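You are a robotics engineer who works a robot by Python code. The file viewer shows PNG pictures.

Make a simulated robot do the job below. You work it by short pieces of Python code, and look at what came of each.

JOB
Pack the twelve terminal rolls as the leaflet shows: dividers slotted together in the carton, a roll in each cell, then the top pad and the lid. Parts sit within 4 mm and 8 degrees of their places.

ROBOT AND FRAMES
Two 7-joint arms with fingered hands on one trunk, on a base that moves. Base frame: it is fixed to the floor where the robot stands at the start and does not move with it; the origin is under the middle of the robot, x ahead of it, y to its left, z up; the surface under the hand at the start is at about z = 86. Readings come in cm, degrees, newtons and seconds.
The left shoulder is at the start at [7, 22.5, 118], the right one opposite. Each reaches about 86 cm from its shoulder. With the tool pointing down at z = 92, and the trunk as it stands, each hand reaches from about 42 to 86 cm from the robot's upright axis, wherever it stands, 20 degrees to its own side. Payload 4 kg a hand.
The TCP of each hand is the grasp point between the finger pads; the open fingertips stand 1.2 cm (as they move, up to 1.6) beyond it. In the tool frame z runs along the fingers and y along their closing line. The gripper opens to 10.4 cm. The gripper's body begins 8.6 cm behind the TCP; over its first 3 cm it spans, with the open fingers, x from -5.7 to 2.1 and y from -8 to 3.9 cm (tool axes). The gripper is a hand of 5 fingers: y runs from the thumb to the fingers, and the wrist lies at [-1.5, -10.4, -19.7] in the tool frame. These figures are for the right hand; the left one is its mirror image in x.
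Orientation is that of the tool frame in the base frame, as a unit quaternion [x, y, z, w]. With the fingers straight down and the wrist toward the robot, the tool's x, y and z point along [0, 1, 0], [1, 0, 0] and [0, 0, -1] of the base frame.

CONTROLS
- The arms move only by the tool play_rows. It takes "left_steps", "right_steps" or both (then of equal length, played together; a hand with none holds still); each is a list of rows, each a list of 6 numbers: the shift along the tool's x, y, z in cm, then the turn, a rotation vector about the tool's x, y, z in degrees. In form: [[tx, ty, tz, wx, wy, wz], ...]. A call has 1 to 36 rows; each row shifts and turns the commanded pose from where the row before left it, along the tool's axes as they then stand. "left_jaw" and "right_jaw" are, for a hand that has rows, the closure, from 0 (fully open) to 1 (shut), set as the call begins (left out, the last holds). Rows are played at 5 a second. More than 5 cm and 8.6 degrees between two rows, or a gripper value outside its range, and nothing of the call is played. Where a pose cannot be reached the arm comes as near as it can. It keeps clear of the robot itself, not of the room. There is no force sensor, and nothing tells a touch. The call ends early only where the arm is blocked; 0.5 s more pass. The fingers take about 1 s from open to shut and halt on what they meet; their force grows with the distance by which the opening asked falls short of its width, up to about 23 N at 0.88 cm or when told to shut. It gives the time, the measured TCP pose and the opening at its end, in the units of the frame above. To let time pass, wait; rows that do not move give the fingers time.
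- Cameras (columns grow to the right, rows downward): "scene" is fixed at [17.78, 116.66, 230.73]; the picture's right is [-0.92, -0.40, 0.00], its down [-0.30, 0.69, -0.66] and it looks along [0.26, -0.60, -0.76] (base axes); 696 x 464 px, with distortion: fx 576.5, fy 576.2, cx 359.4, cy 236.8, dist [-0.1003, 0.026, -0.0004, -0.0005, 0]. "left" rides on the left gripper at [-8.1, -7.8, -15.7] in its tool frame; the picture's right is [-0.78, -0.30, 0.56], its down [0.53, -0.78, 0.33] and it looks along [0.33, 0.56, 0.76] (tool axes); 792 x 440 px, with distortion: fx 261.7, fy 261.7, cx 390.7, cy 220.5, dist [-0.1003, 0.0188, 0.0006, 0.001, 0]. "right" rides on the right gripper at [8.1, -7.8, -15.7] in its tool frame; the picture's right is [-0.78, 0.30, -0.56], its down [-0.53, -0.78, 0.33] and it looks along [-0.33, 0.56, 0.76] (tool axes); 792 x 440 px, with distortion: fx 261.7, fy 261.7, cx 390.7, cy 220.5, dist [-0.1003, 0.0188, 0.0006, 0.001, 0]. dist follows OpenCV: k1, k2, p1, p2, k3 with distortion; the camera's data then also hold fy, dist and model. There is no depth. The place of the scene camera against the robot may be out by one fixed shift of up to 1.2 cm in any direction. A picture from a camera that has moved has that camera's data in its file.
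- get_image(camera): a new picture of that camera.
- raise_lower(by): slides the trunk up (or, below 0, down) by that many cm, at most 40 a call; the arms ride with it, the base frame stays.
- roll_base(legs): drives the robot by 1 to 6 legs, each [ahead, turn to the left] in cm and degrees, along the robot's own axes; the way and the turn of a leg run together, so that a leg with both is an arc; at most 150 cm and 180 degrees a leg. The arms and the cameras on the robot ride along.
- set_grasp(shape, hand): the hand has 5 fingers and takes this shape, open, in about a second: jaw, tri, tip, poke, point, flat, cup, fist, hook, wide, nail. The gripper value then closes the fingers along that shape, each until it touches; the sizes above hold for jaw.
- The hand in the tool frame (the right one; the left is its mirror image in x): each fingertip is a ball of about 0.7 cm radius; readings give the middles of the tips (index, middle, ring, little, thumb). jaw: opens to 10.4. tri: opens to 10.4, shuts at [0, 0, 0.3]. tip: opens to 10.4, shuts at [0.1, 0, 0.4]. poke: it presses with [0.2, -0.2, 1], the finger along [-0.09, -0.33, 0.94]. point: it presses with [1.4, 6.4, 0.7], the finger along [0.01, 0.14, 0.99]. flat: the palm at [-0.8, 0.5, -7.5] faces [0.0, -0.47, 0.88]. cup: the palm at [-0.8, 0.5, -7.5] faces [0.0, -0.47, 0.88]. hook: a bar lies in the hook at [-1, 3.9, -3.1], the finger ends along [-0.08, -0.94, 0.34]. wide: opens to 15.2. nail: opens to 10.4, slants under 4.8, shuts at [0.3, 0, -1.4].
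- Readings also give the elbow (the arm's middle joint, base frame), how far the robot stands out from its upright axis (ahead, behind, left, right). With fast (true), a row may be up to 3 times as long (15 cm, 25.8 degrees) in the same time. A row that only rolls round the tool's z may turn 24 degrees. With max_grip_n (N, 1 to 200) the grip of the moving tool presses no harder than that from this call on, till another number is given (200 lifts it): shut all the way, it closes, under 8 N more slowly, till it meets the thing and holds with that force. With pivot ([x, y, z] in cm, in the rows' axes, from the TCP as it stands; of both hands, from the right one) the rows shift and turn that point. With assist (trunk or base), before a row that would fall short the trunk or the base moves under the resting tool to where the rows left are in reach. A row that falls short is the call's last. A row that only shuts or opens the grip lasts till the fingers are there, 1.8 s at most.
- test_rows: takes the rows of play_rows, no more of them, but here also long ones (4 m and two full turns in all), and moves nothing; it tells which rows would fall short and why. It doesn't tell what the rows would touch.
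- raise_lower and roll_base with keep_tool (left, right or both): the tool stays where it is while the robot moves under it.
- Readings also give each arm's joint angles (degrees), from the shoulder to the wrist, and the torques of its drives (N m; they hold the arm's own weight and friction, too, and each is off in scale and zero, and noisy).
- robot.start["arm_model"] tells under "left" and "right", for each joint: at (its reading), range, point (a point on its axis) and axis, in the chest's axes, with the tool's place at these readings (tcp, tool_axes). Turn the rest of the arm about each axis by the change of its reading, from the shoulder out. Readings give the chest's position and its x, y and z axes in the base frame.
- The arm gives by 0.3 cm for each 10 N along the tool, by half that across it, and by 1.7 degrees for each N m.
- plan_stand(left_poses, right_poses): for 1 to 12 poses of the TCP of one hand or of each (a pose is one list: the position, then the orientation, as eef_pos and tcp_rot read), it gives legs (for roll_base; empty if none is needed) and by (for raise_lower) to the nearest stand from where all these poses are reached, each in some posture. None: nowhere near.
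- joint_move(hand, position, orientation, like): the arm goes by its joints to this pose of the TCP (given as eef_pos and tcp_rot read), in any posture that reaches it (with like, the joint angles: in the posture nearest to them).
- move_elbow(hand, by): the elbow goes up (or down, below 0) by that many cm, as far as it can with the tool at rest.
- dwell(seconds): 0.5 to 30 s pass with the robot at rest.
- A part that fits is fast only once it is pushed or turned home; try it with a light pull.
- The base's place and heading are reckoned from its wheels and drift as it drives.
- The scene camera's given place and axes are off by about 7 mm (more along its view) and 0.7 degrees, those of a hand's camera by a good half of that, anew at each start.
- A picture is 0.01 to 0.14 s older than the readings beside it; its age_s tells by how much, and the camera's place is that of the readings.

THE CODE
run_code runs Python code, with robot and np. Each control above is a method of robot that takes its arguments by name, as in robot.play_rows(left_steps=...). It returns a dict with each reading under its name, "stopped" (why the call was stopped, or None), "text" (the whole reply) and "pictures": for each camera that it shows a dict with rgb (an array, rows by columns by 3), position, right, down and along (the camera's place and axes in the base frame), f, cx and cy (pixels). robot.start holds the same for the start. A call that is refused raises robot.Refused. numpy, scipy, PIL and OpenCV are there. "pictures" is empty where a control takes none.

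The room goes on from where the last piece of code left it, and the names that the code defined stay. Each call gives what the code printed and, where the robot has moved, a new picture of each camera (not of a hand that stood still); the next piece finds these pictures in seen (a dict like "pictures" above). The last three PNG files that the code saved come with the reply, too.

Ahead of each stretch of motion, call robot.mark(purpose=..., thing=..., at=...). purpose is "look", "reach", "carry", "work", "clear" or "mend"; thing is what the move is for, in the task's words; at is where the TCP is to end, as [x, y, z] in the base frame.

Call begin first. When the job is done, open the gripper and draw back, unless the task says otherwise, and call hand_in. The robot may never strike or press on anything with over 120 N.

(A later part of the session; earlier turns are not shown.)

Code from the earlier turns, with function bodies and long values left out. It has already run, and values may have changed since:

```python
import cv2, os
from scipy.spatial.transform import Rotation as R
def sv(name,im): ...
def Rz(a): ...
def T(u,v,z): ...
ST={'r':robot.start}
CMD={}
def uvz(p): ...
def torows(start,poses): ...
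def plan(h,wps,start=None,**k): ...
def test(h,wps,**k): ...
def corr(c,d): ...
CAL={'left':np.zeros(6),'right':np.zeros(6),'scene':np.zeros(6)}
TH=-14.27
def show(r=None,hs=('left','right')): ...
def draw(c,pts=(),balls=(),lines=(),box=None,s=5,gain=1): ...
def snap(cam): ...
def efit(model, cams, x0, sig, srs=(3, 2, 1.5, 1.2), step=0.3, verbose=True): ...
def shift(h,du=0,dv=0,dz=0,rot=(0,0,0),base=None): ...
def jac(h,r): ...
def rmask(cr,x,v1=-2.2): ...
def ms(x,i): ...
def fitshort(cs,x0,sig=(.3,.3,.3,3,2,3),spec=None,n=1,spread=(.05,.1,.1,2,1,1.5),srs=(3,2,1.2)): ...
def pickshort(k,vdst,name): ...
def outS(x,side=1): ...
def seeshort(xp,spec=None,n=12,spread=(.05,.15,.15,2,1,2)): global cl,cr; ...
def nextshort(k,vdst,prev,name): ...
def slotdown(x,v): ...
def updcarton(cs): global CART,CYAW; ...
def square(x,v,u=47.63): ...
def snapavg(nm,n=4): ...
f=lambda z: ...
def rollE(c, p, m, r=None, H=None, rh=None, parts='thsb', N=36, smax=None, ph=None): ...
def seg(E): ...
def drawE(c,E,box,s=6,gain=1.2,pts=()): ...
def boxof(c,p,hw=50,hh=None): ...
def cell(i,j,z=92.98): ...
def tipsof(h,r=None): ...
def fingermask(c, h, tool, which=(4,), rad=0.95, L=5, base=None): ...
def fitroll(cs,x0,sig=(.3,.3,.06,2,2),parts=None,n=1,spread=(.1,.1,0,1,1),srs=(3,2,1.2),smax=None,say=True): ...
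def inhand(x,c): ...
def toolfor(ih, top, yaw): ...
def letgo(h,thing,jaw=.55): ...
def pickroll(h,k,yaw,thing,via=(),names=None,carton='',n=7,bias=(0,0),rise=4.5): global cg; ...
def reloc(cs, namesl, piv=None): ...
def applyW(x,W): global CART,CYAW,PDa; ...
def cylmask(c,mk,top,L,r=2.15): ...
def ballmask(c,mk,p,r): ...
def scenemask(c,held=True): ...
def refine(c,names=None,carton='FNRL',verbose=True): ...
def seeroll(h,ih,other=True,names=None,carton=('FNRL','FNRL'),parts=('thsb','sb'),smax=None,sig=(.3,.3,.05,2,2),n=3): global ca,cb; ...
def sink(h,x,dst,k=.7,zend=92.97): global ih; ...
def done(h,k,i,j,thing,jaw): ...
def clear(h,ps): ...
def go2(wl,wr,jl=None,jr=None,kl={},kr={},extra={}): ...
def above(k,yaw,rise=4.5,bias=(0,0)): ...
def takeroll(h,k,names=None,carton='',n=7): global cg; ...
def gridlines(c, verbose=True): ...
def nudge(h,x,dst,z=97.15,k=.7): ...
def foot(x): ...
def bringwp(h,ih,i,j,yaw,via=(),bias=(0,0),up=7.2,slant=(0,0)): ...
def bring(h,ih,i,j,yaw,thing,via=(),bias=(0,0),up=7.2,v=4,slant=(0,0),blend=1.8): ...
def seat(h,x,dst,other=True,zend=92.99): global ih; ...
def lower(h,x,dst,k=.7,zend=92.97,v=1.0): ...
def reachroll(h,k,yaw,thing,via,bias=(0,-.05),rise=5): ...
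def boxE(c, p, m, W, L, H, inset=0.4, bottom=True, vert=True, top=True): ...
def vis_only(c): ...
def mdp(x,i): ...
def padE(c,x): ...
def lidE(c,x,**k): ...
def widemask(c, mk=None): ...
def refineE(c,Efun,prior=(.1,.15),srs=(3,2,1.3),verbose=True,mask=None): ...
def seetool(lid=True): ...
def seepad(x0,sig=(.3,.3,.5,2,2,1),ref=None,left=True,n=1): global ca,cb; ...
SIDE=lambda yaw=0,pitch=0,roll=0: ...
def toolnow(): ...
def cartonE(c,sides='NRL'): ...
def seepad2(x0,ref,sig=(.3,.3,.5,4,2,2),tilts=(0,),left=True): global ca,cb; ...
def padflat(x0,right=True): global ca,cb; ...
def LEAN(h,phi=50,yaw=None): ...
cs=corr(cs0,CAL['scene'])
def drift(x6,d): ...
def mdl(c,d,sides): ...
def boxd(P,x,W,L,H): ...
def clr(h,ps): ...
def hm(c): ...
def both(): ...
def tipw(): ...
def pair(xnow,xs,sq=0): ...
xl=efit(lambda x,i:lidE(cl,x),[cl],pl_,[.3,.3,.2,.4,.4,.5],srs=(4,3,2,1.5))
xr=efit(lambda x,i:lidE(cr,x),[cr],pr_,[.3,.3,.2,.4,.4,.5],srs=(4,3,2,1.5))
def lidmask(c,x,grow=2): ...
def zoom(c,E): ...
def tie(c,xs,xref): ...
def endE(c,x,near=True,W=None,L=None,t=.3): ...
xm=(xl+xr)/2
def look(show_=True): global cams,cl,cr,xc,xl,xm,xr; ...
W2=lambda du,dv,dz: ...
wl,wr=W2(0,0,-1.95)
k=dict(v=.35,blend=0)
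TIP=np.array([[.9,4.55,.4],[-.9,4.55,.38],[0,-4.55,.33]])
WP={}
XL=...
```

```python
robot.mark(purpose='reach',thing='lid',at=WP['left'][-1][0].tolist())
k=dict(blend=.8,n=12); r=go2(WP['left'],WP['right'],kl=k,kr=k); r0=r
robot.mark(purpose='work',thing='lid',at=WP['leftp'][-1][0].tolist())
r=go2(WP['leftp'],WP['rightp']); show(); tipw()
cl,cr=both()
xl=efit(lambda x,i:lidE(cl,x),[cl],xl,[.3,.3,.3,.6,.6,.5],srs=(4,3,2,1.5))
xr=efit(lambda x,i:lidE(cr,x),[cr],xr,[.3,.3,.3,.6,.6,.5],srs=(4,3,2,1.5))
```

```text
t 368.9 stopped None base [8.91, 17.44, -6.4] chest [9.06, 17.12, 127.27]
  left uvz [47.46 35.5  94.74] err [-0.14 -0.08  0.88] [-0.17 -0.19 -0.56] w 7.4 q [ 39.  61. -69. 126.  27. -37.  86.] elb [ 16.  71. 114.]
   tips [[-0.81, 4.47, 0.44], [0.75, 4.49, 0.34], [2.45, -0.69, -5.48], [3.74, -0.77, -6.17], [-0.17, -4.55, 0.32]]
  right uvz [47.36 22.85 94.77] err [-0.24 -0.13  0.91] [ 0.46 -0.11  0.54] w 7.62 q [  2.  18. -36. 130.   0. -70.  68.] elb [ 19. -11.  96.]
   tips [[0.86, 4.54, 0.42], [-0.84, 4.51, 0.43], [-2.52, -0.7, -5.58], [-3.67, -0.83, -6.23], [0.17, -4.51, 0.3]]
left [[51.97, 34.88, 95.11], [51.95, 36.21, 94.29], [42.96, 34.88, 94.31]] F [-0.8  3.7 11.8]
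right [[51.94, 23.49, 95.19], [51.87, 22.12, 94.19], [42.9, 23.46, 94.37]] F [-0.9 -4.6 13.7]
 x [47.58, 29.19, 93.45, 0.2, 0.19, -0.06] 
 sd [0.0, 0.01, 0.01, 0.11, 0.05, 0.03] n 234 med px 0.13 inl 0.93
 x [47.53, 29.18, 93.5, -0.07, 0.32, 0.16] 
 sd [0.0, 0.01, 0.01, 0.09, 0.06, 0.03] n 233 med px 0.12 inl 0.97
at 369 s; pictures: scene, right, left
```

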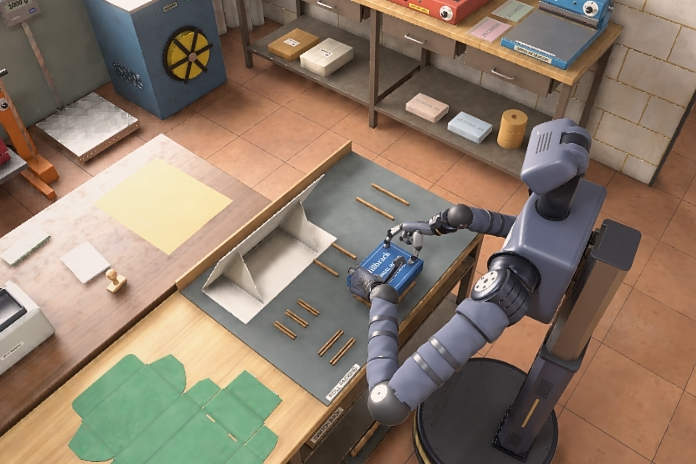

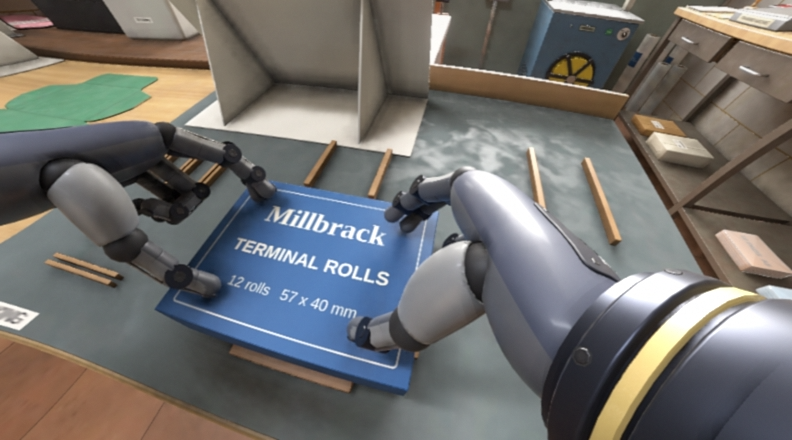

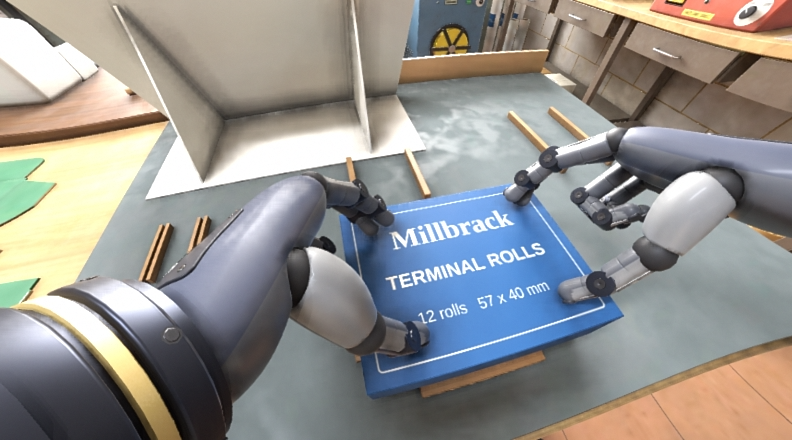

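```python
wl=[(*shift('left',0,.3,2.5),1.8),(T(45,47,104),LEAN('left',40))]; wr=[(*shift('right',0,-.3,2.5),1.8),(T(45,11.5,104),LEAN('right',40))]
print(clear('left',plan('left',wl)))
k=dict(v=3,n=8)
pl,pr=plan('left',wl,**k),plan('right',wr,**k)
t_=robot.test_rows(left_steps=torows(CMD['left'],pl),right_steps=torows(CMD['right'],pr))['text']; print(t_[:60])
assert t_.startswith('every row')
robot.mark(purpose='clear',thing='lid',at=wl[-1][0].tolist())
r=go2(wl,wr,jl=0,jr=0,kl=k,kr=k); show()
cl,cr=both()
xl=efit(lambda x,i:lidE(cl,x),[cl],xl,[.3,.3,.3,.6,.6,.5],srs=(4,3,2,1.5))
xr=efit(lambda x,i:lidE(cr,x),[cr],xr,[.3,.3,.3,.6,.6,.5],srs=(4,3,2,1.5))
cs=corr(snap('scene'),CAL['scene'])
sv('/tmp/s.png',draw(cs,box=(170,130,510,420),s=5,gain=1.2))
sv('/tmp/a.png',np.hstack([draw(cl,box=(400,230,640,440),s=4,gain=1.3),draw(cr,box=(140,230,380,440),s=4,gain=1.3)]))
```

```text
(20.2, 0, 6, (0.5, 5.3, -1.8))
right hand would fall short: row 6, 7, 8 (row 6: joint 4 at 
Traceback (most recent call last):
  File "code163", line 7, in <module>
    assert t_.startswith('every row')
           ~~~~~~~~~~~~~^^^^^^^^^^^^^
AssertionError
at 369 s; pictures: scene
```

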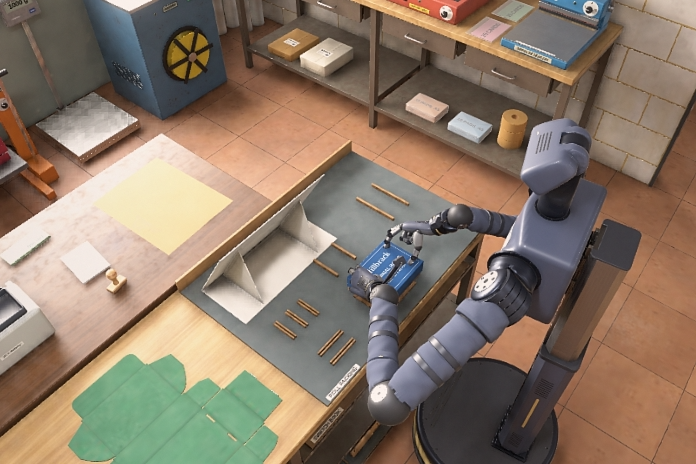

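```python
wl=[(*shift('left',0,.3,2.5),1.8),(T(49,48,104),LEAN('left',42))]; wr=[(*shift('right',0,-.3,2.5),1.8),(T(50.5,9.5,103.5),LEAN('right',45))]
print(clear('left',plan('left',wl)))
k=dict(v=3,n=8)
pl,pr=plan('left',wl,**k),plan('right',wr,**k)
t_=robot.test_rows(left_steps=torows(CMD['left'],pl),right_steps=torows(CMD['right'],pr))['text']; print(t_[:160])
assert t_.startswith('every row')
robot.mark(purpose='clear',thing='lid',at=wl[-1][0].tolist())
r=go2(wl,wr,jl=0,jr=0,kl=k,kr=k); show()
cl,cr=both()
xl=efit(lambda x,i:lidE(cl,x),[cl],xl,[.3,.3,.3,.6,.6,.5],srs=(4,3,2,1.5))
xr=efit(lambda x,i:lidE(cr,x),[cr],xr,[.3,.3,.3,.6,.6,.5],srs=(4,3,2,1.5))
cs=corr(snap('scene'),CAL['scene'])
sv('/tmp/s.png',draw(cs,box=(170,130,510,420),s=5,gain=1.2))
sv('/tmp/a.png',np.hstack([draw(cl,box=(400,230,640,440),s=4,gain=1.3),draw(cr,box=(140,230,380,440),s=4,gain=1.3)]))
```

```text
(20.0, 5, 6, (0.4, 5.6, -4))
every row is in reach
left fingertips at the last pose, as now bent (base frame): [[63.5, 32.8, 104.2], [63.7, 34.0, 103.2], [59.5, 40.0, 106.3], [59.6, 41.3, 1
t 371.0 stopped None base [8.91, 17.44, -6.4] chest [9.2, 17.04, 127.27]
  left uvz [ 48.79  47.96 104.  ] err [-0.21 -0.04  0.  ] [ 0.09 -0.03 -0.09] w 10.28 q [ 54.  82. -69. 119.  91. -26.  40.] elb [ 10.  75. 124.]
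   tips [[-0.76, 5.56, 0.42], [0.89, 5.9, 0.31], [2.45, -0.69, -5.48], [3.74, -0.77, -6.17], [0.03, -5.99, 0.31]]
  right uvz [ 50.13   9.5  103.47] err [-0.37 -0.   -0.03] [-0.38 -0.11  0.05] w 10.29 q [ -3.  40.  -5. 139.  41. -65.  65.] elb [ 19. -23. 102.]
   tips [[0.89, 5.57, 0.38], [-0.81, 5.85, 0.42], [-2.52, -0.7, -5.58], [-3.67, -0.83, -6.23], [-0.08, -6.04, 0.21]]
 x [47.58, 29.27, 93.42, -0.05, 0.69, -0.32] 
 sd [0.01, 0.01, 0.02, 0.07, 0.13, 0.05] n 279 med px 0.16 inl 0.95
 x [47.52, 29.13, 93.42, 0.27, 0.12, 0.25] 
 sd [0.0, 0.01, 0.01, 0.05, 0.1, 0.04] n 279 med px 0.11 inl 0.94
at 371 s; pictures: scene, right, left, s.png, a.png
```

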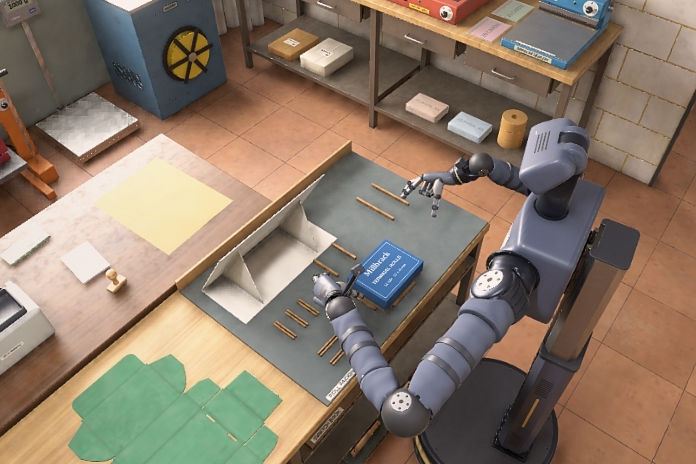

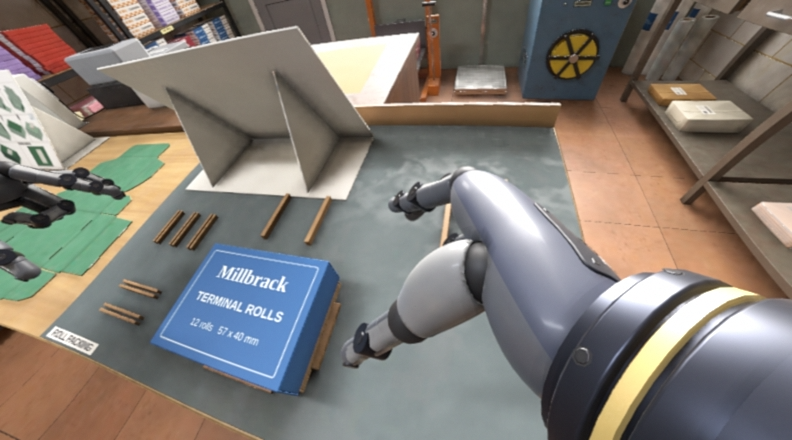

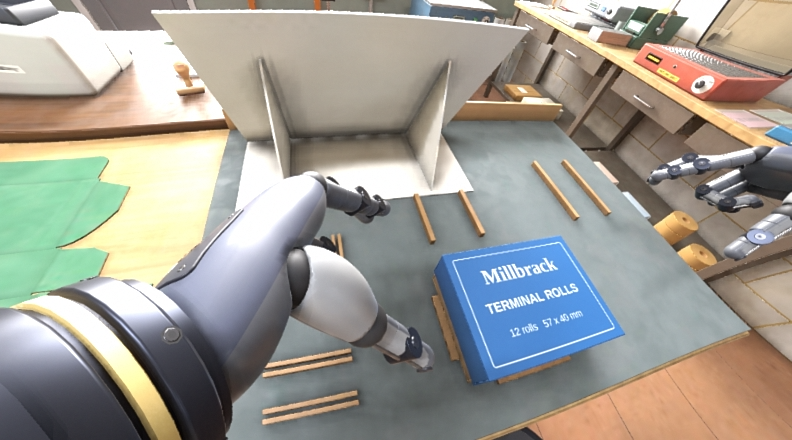

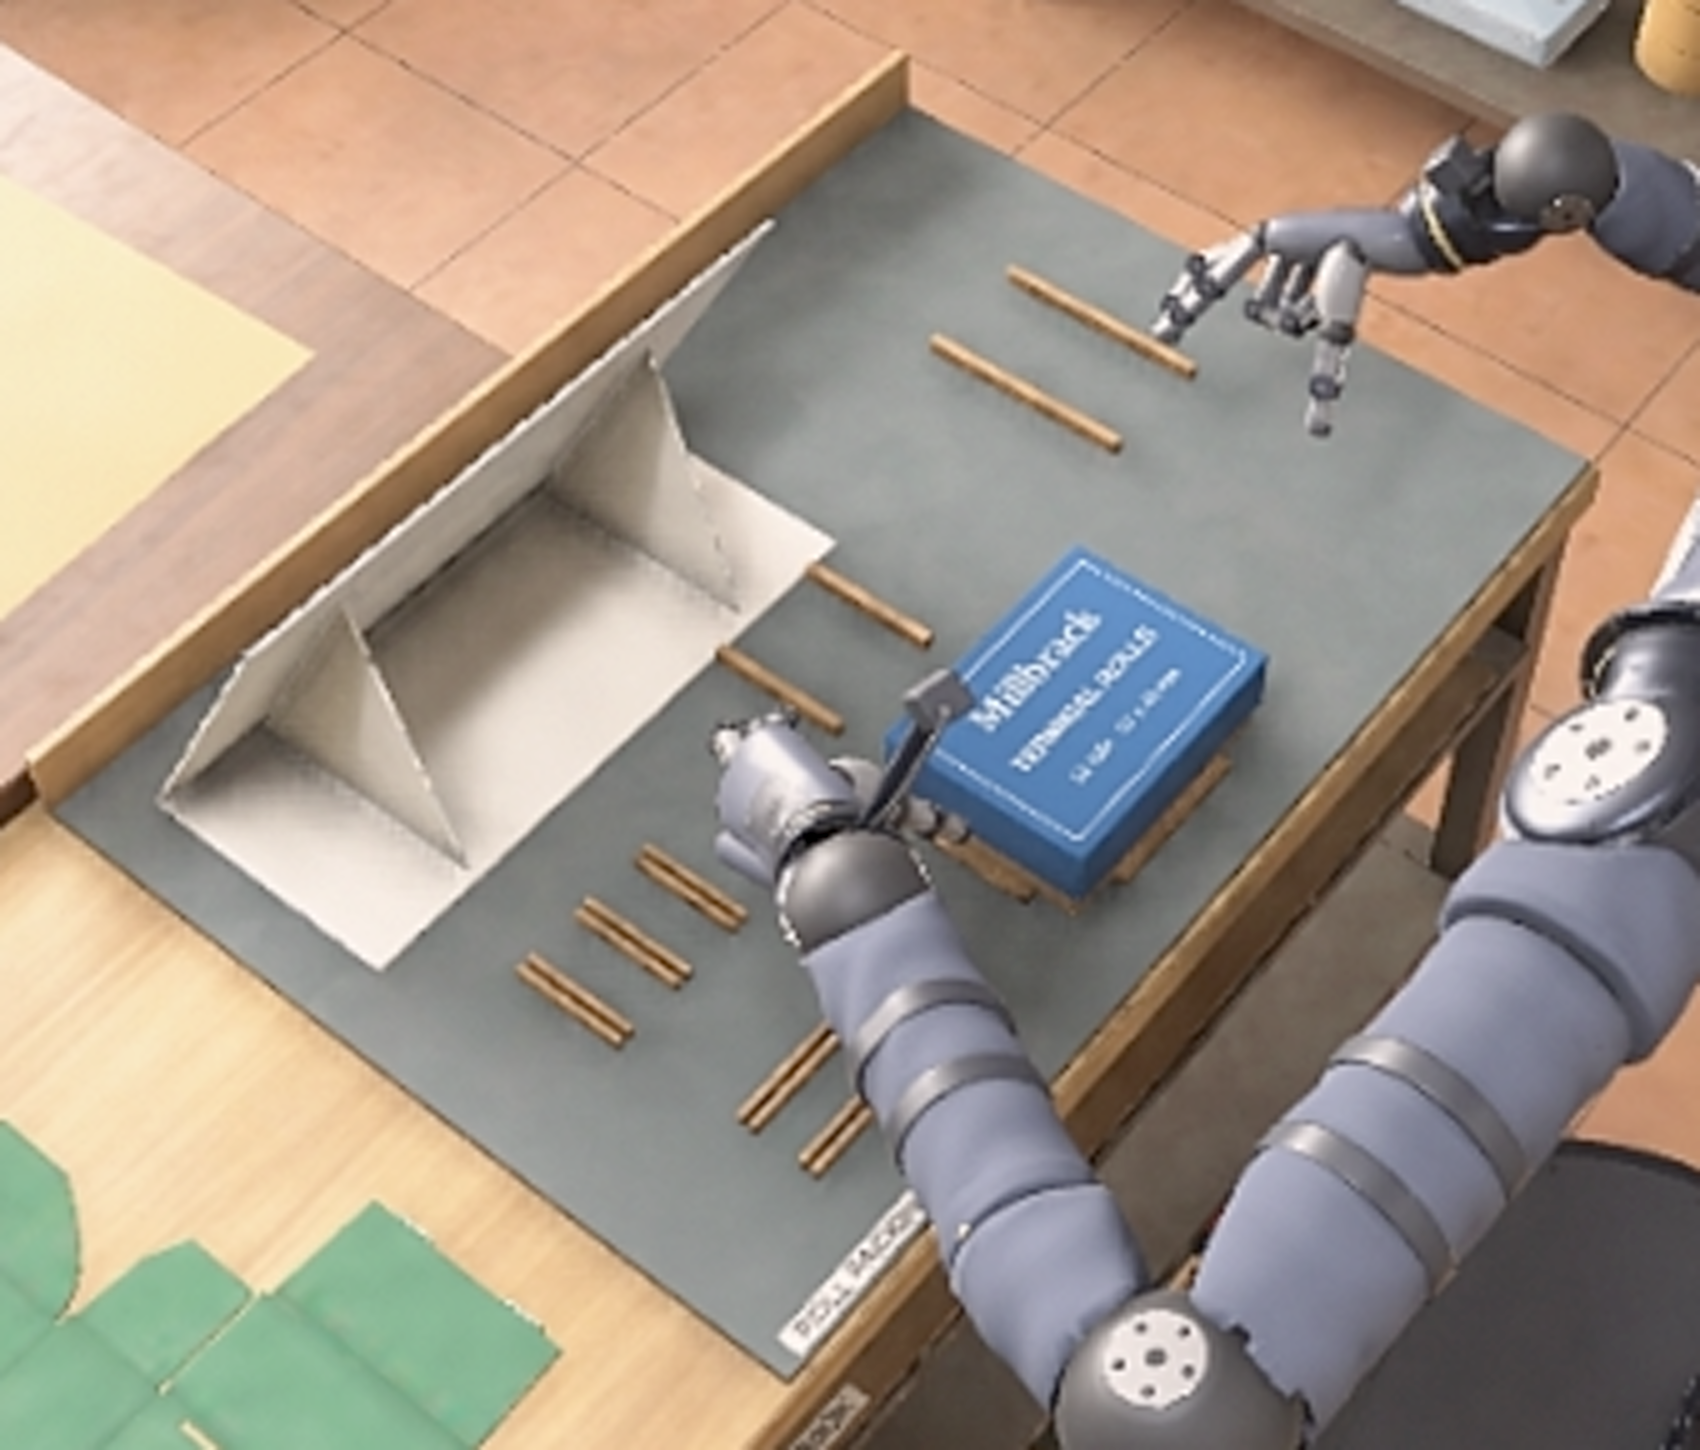

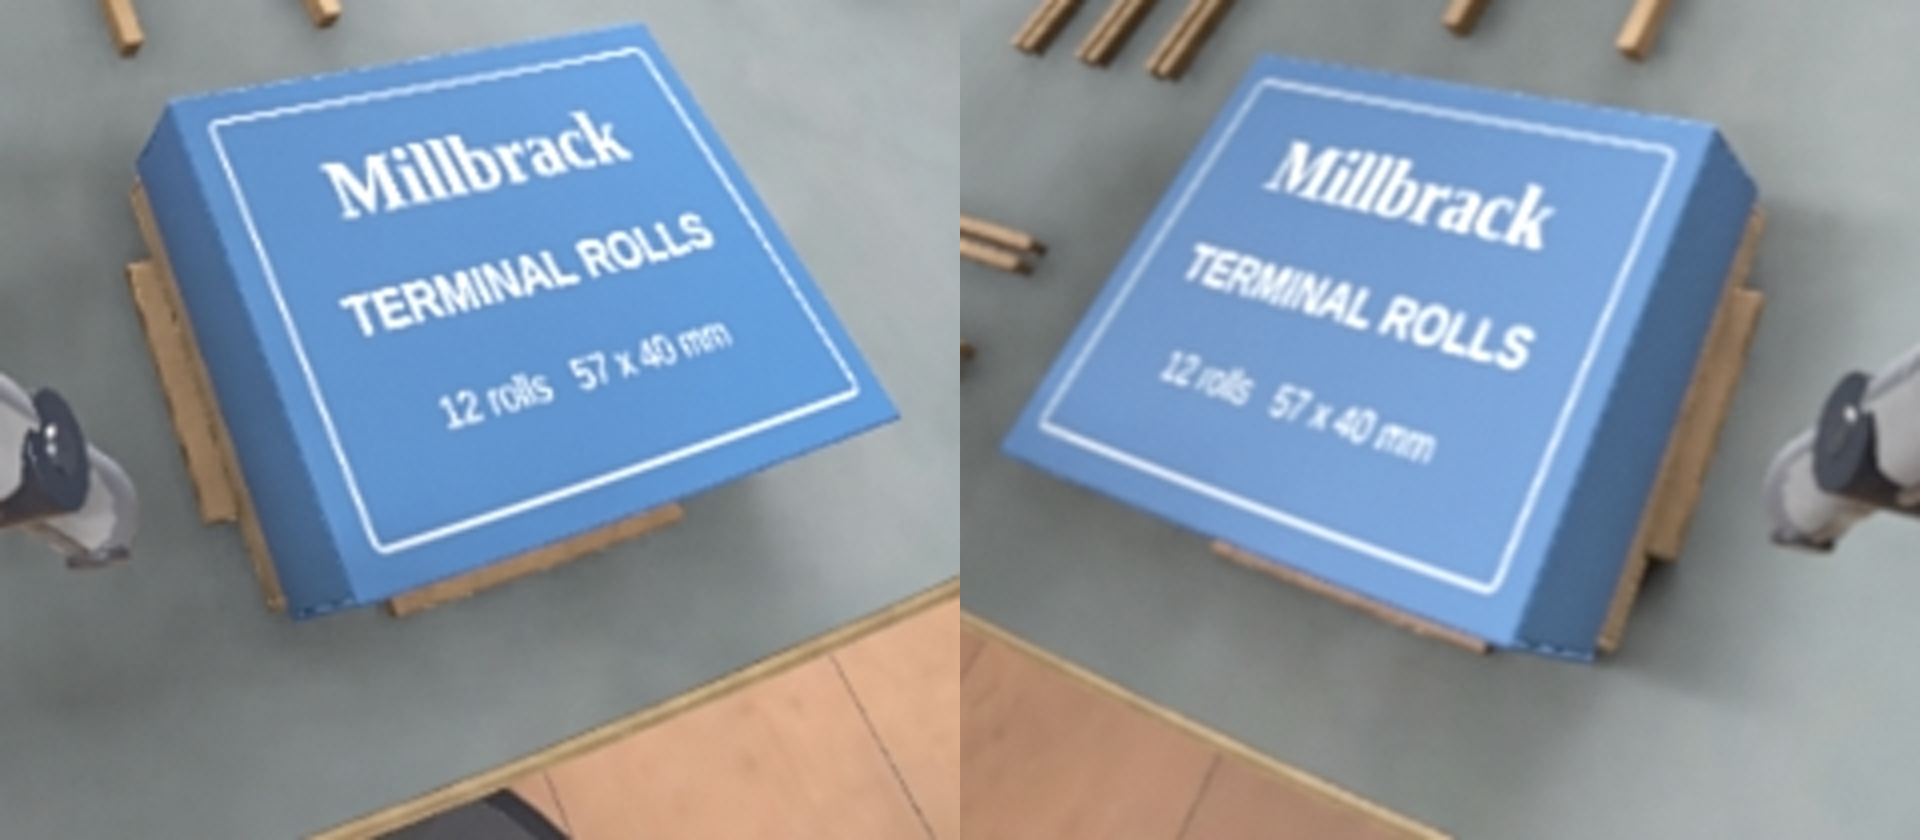

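```python
a=robot.start['pictures']['scene']['rgb']; b=cs['rgb']
d=np.clip(np.abs(a.astype(int)-b).max(2)*4,0,255).astype(np.uint8)
sv('/tmp/d.png',np.vstack([np.hstack([a,b]),np.hstack([np.dstack([d]*3),np.zeros_like(a)])]))
```

```text
at 371 s; pictures: d.png
```

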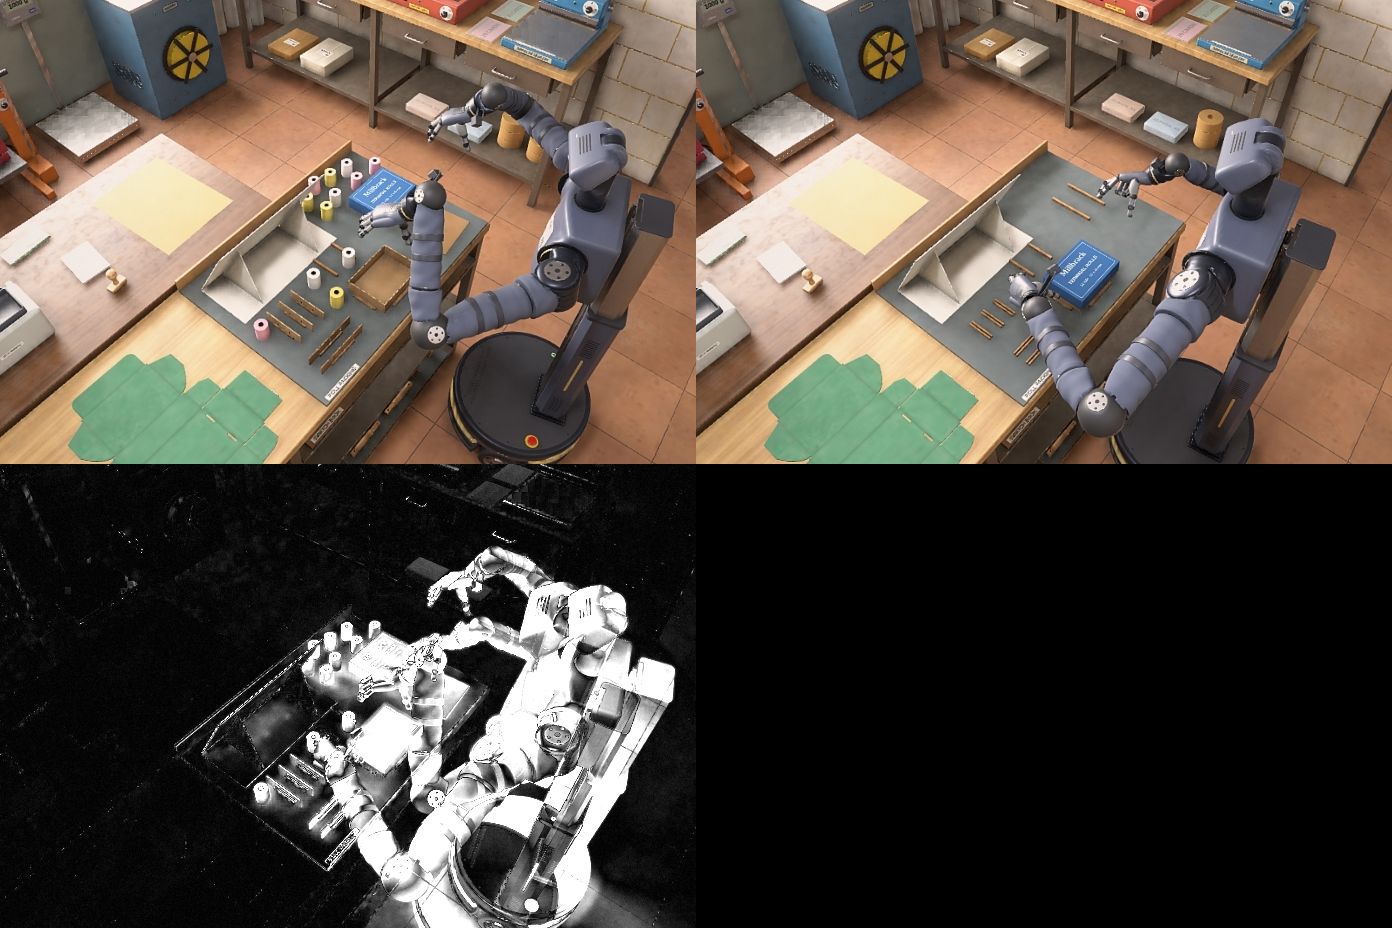

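```python
g=lambda im:cv2.cvtColor(im,cv2.COLOR_RGB2GRAY).astype(np.float32)
for nm,(x0,y0,x1,y1) in {'stand':(195,235,260,325),'bench corner':(170,270,205,310),'label':(310,365,345,405),'back rail':(290,138,355,160),'green blank':(70,350,280,440),'stamp':(60,240,130,300)}.items():
    M=np.eye(2,3,dtype=np.float32)
    cc,M=cv2.findTransformECC(g(a)[y0:y1,x0:x1],g(b)[y0:y1,x0:x1],M,cv2.MOTION_TRANSLATION,(3,100,1e-6),None,3); print(nm,round(cc,3),M[:,2].round(2),'px')
```

```text
stand 0.966 [0.3  0.38] px
bench corner 0.975 [0.22 0.22] px
label 0.924 [0.74 0.12] px
back rail 0.961 [-0.08  0.07] px
green blank 0.999 [ 0.06 -0.02] px
stamp 1.0 [ 0.03 -0.02] px
at 371 s; pictures: none, as the robot has not moved
```

Request:
hand_in()

```text
Handed in.
```

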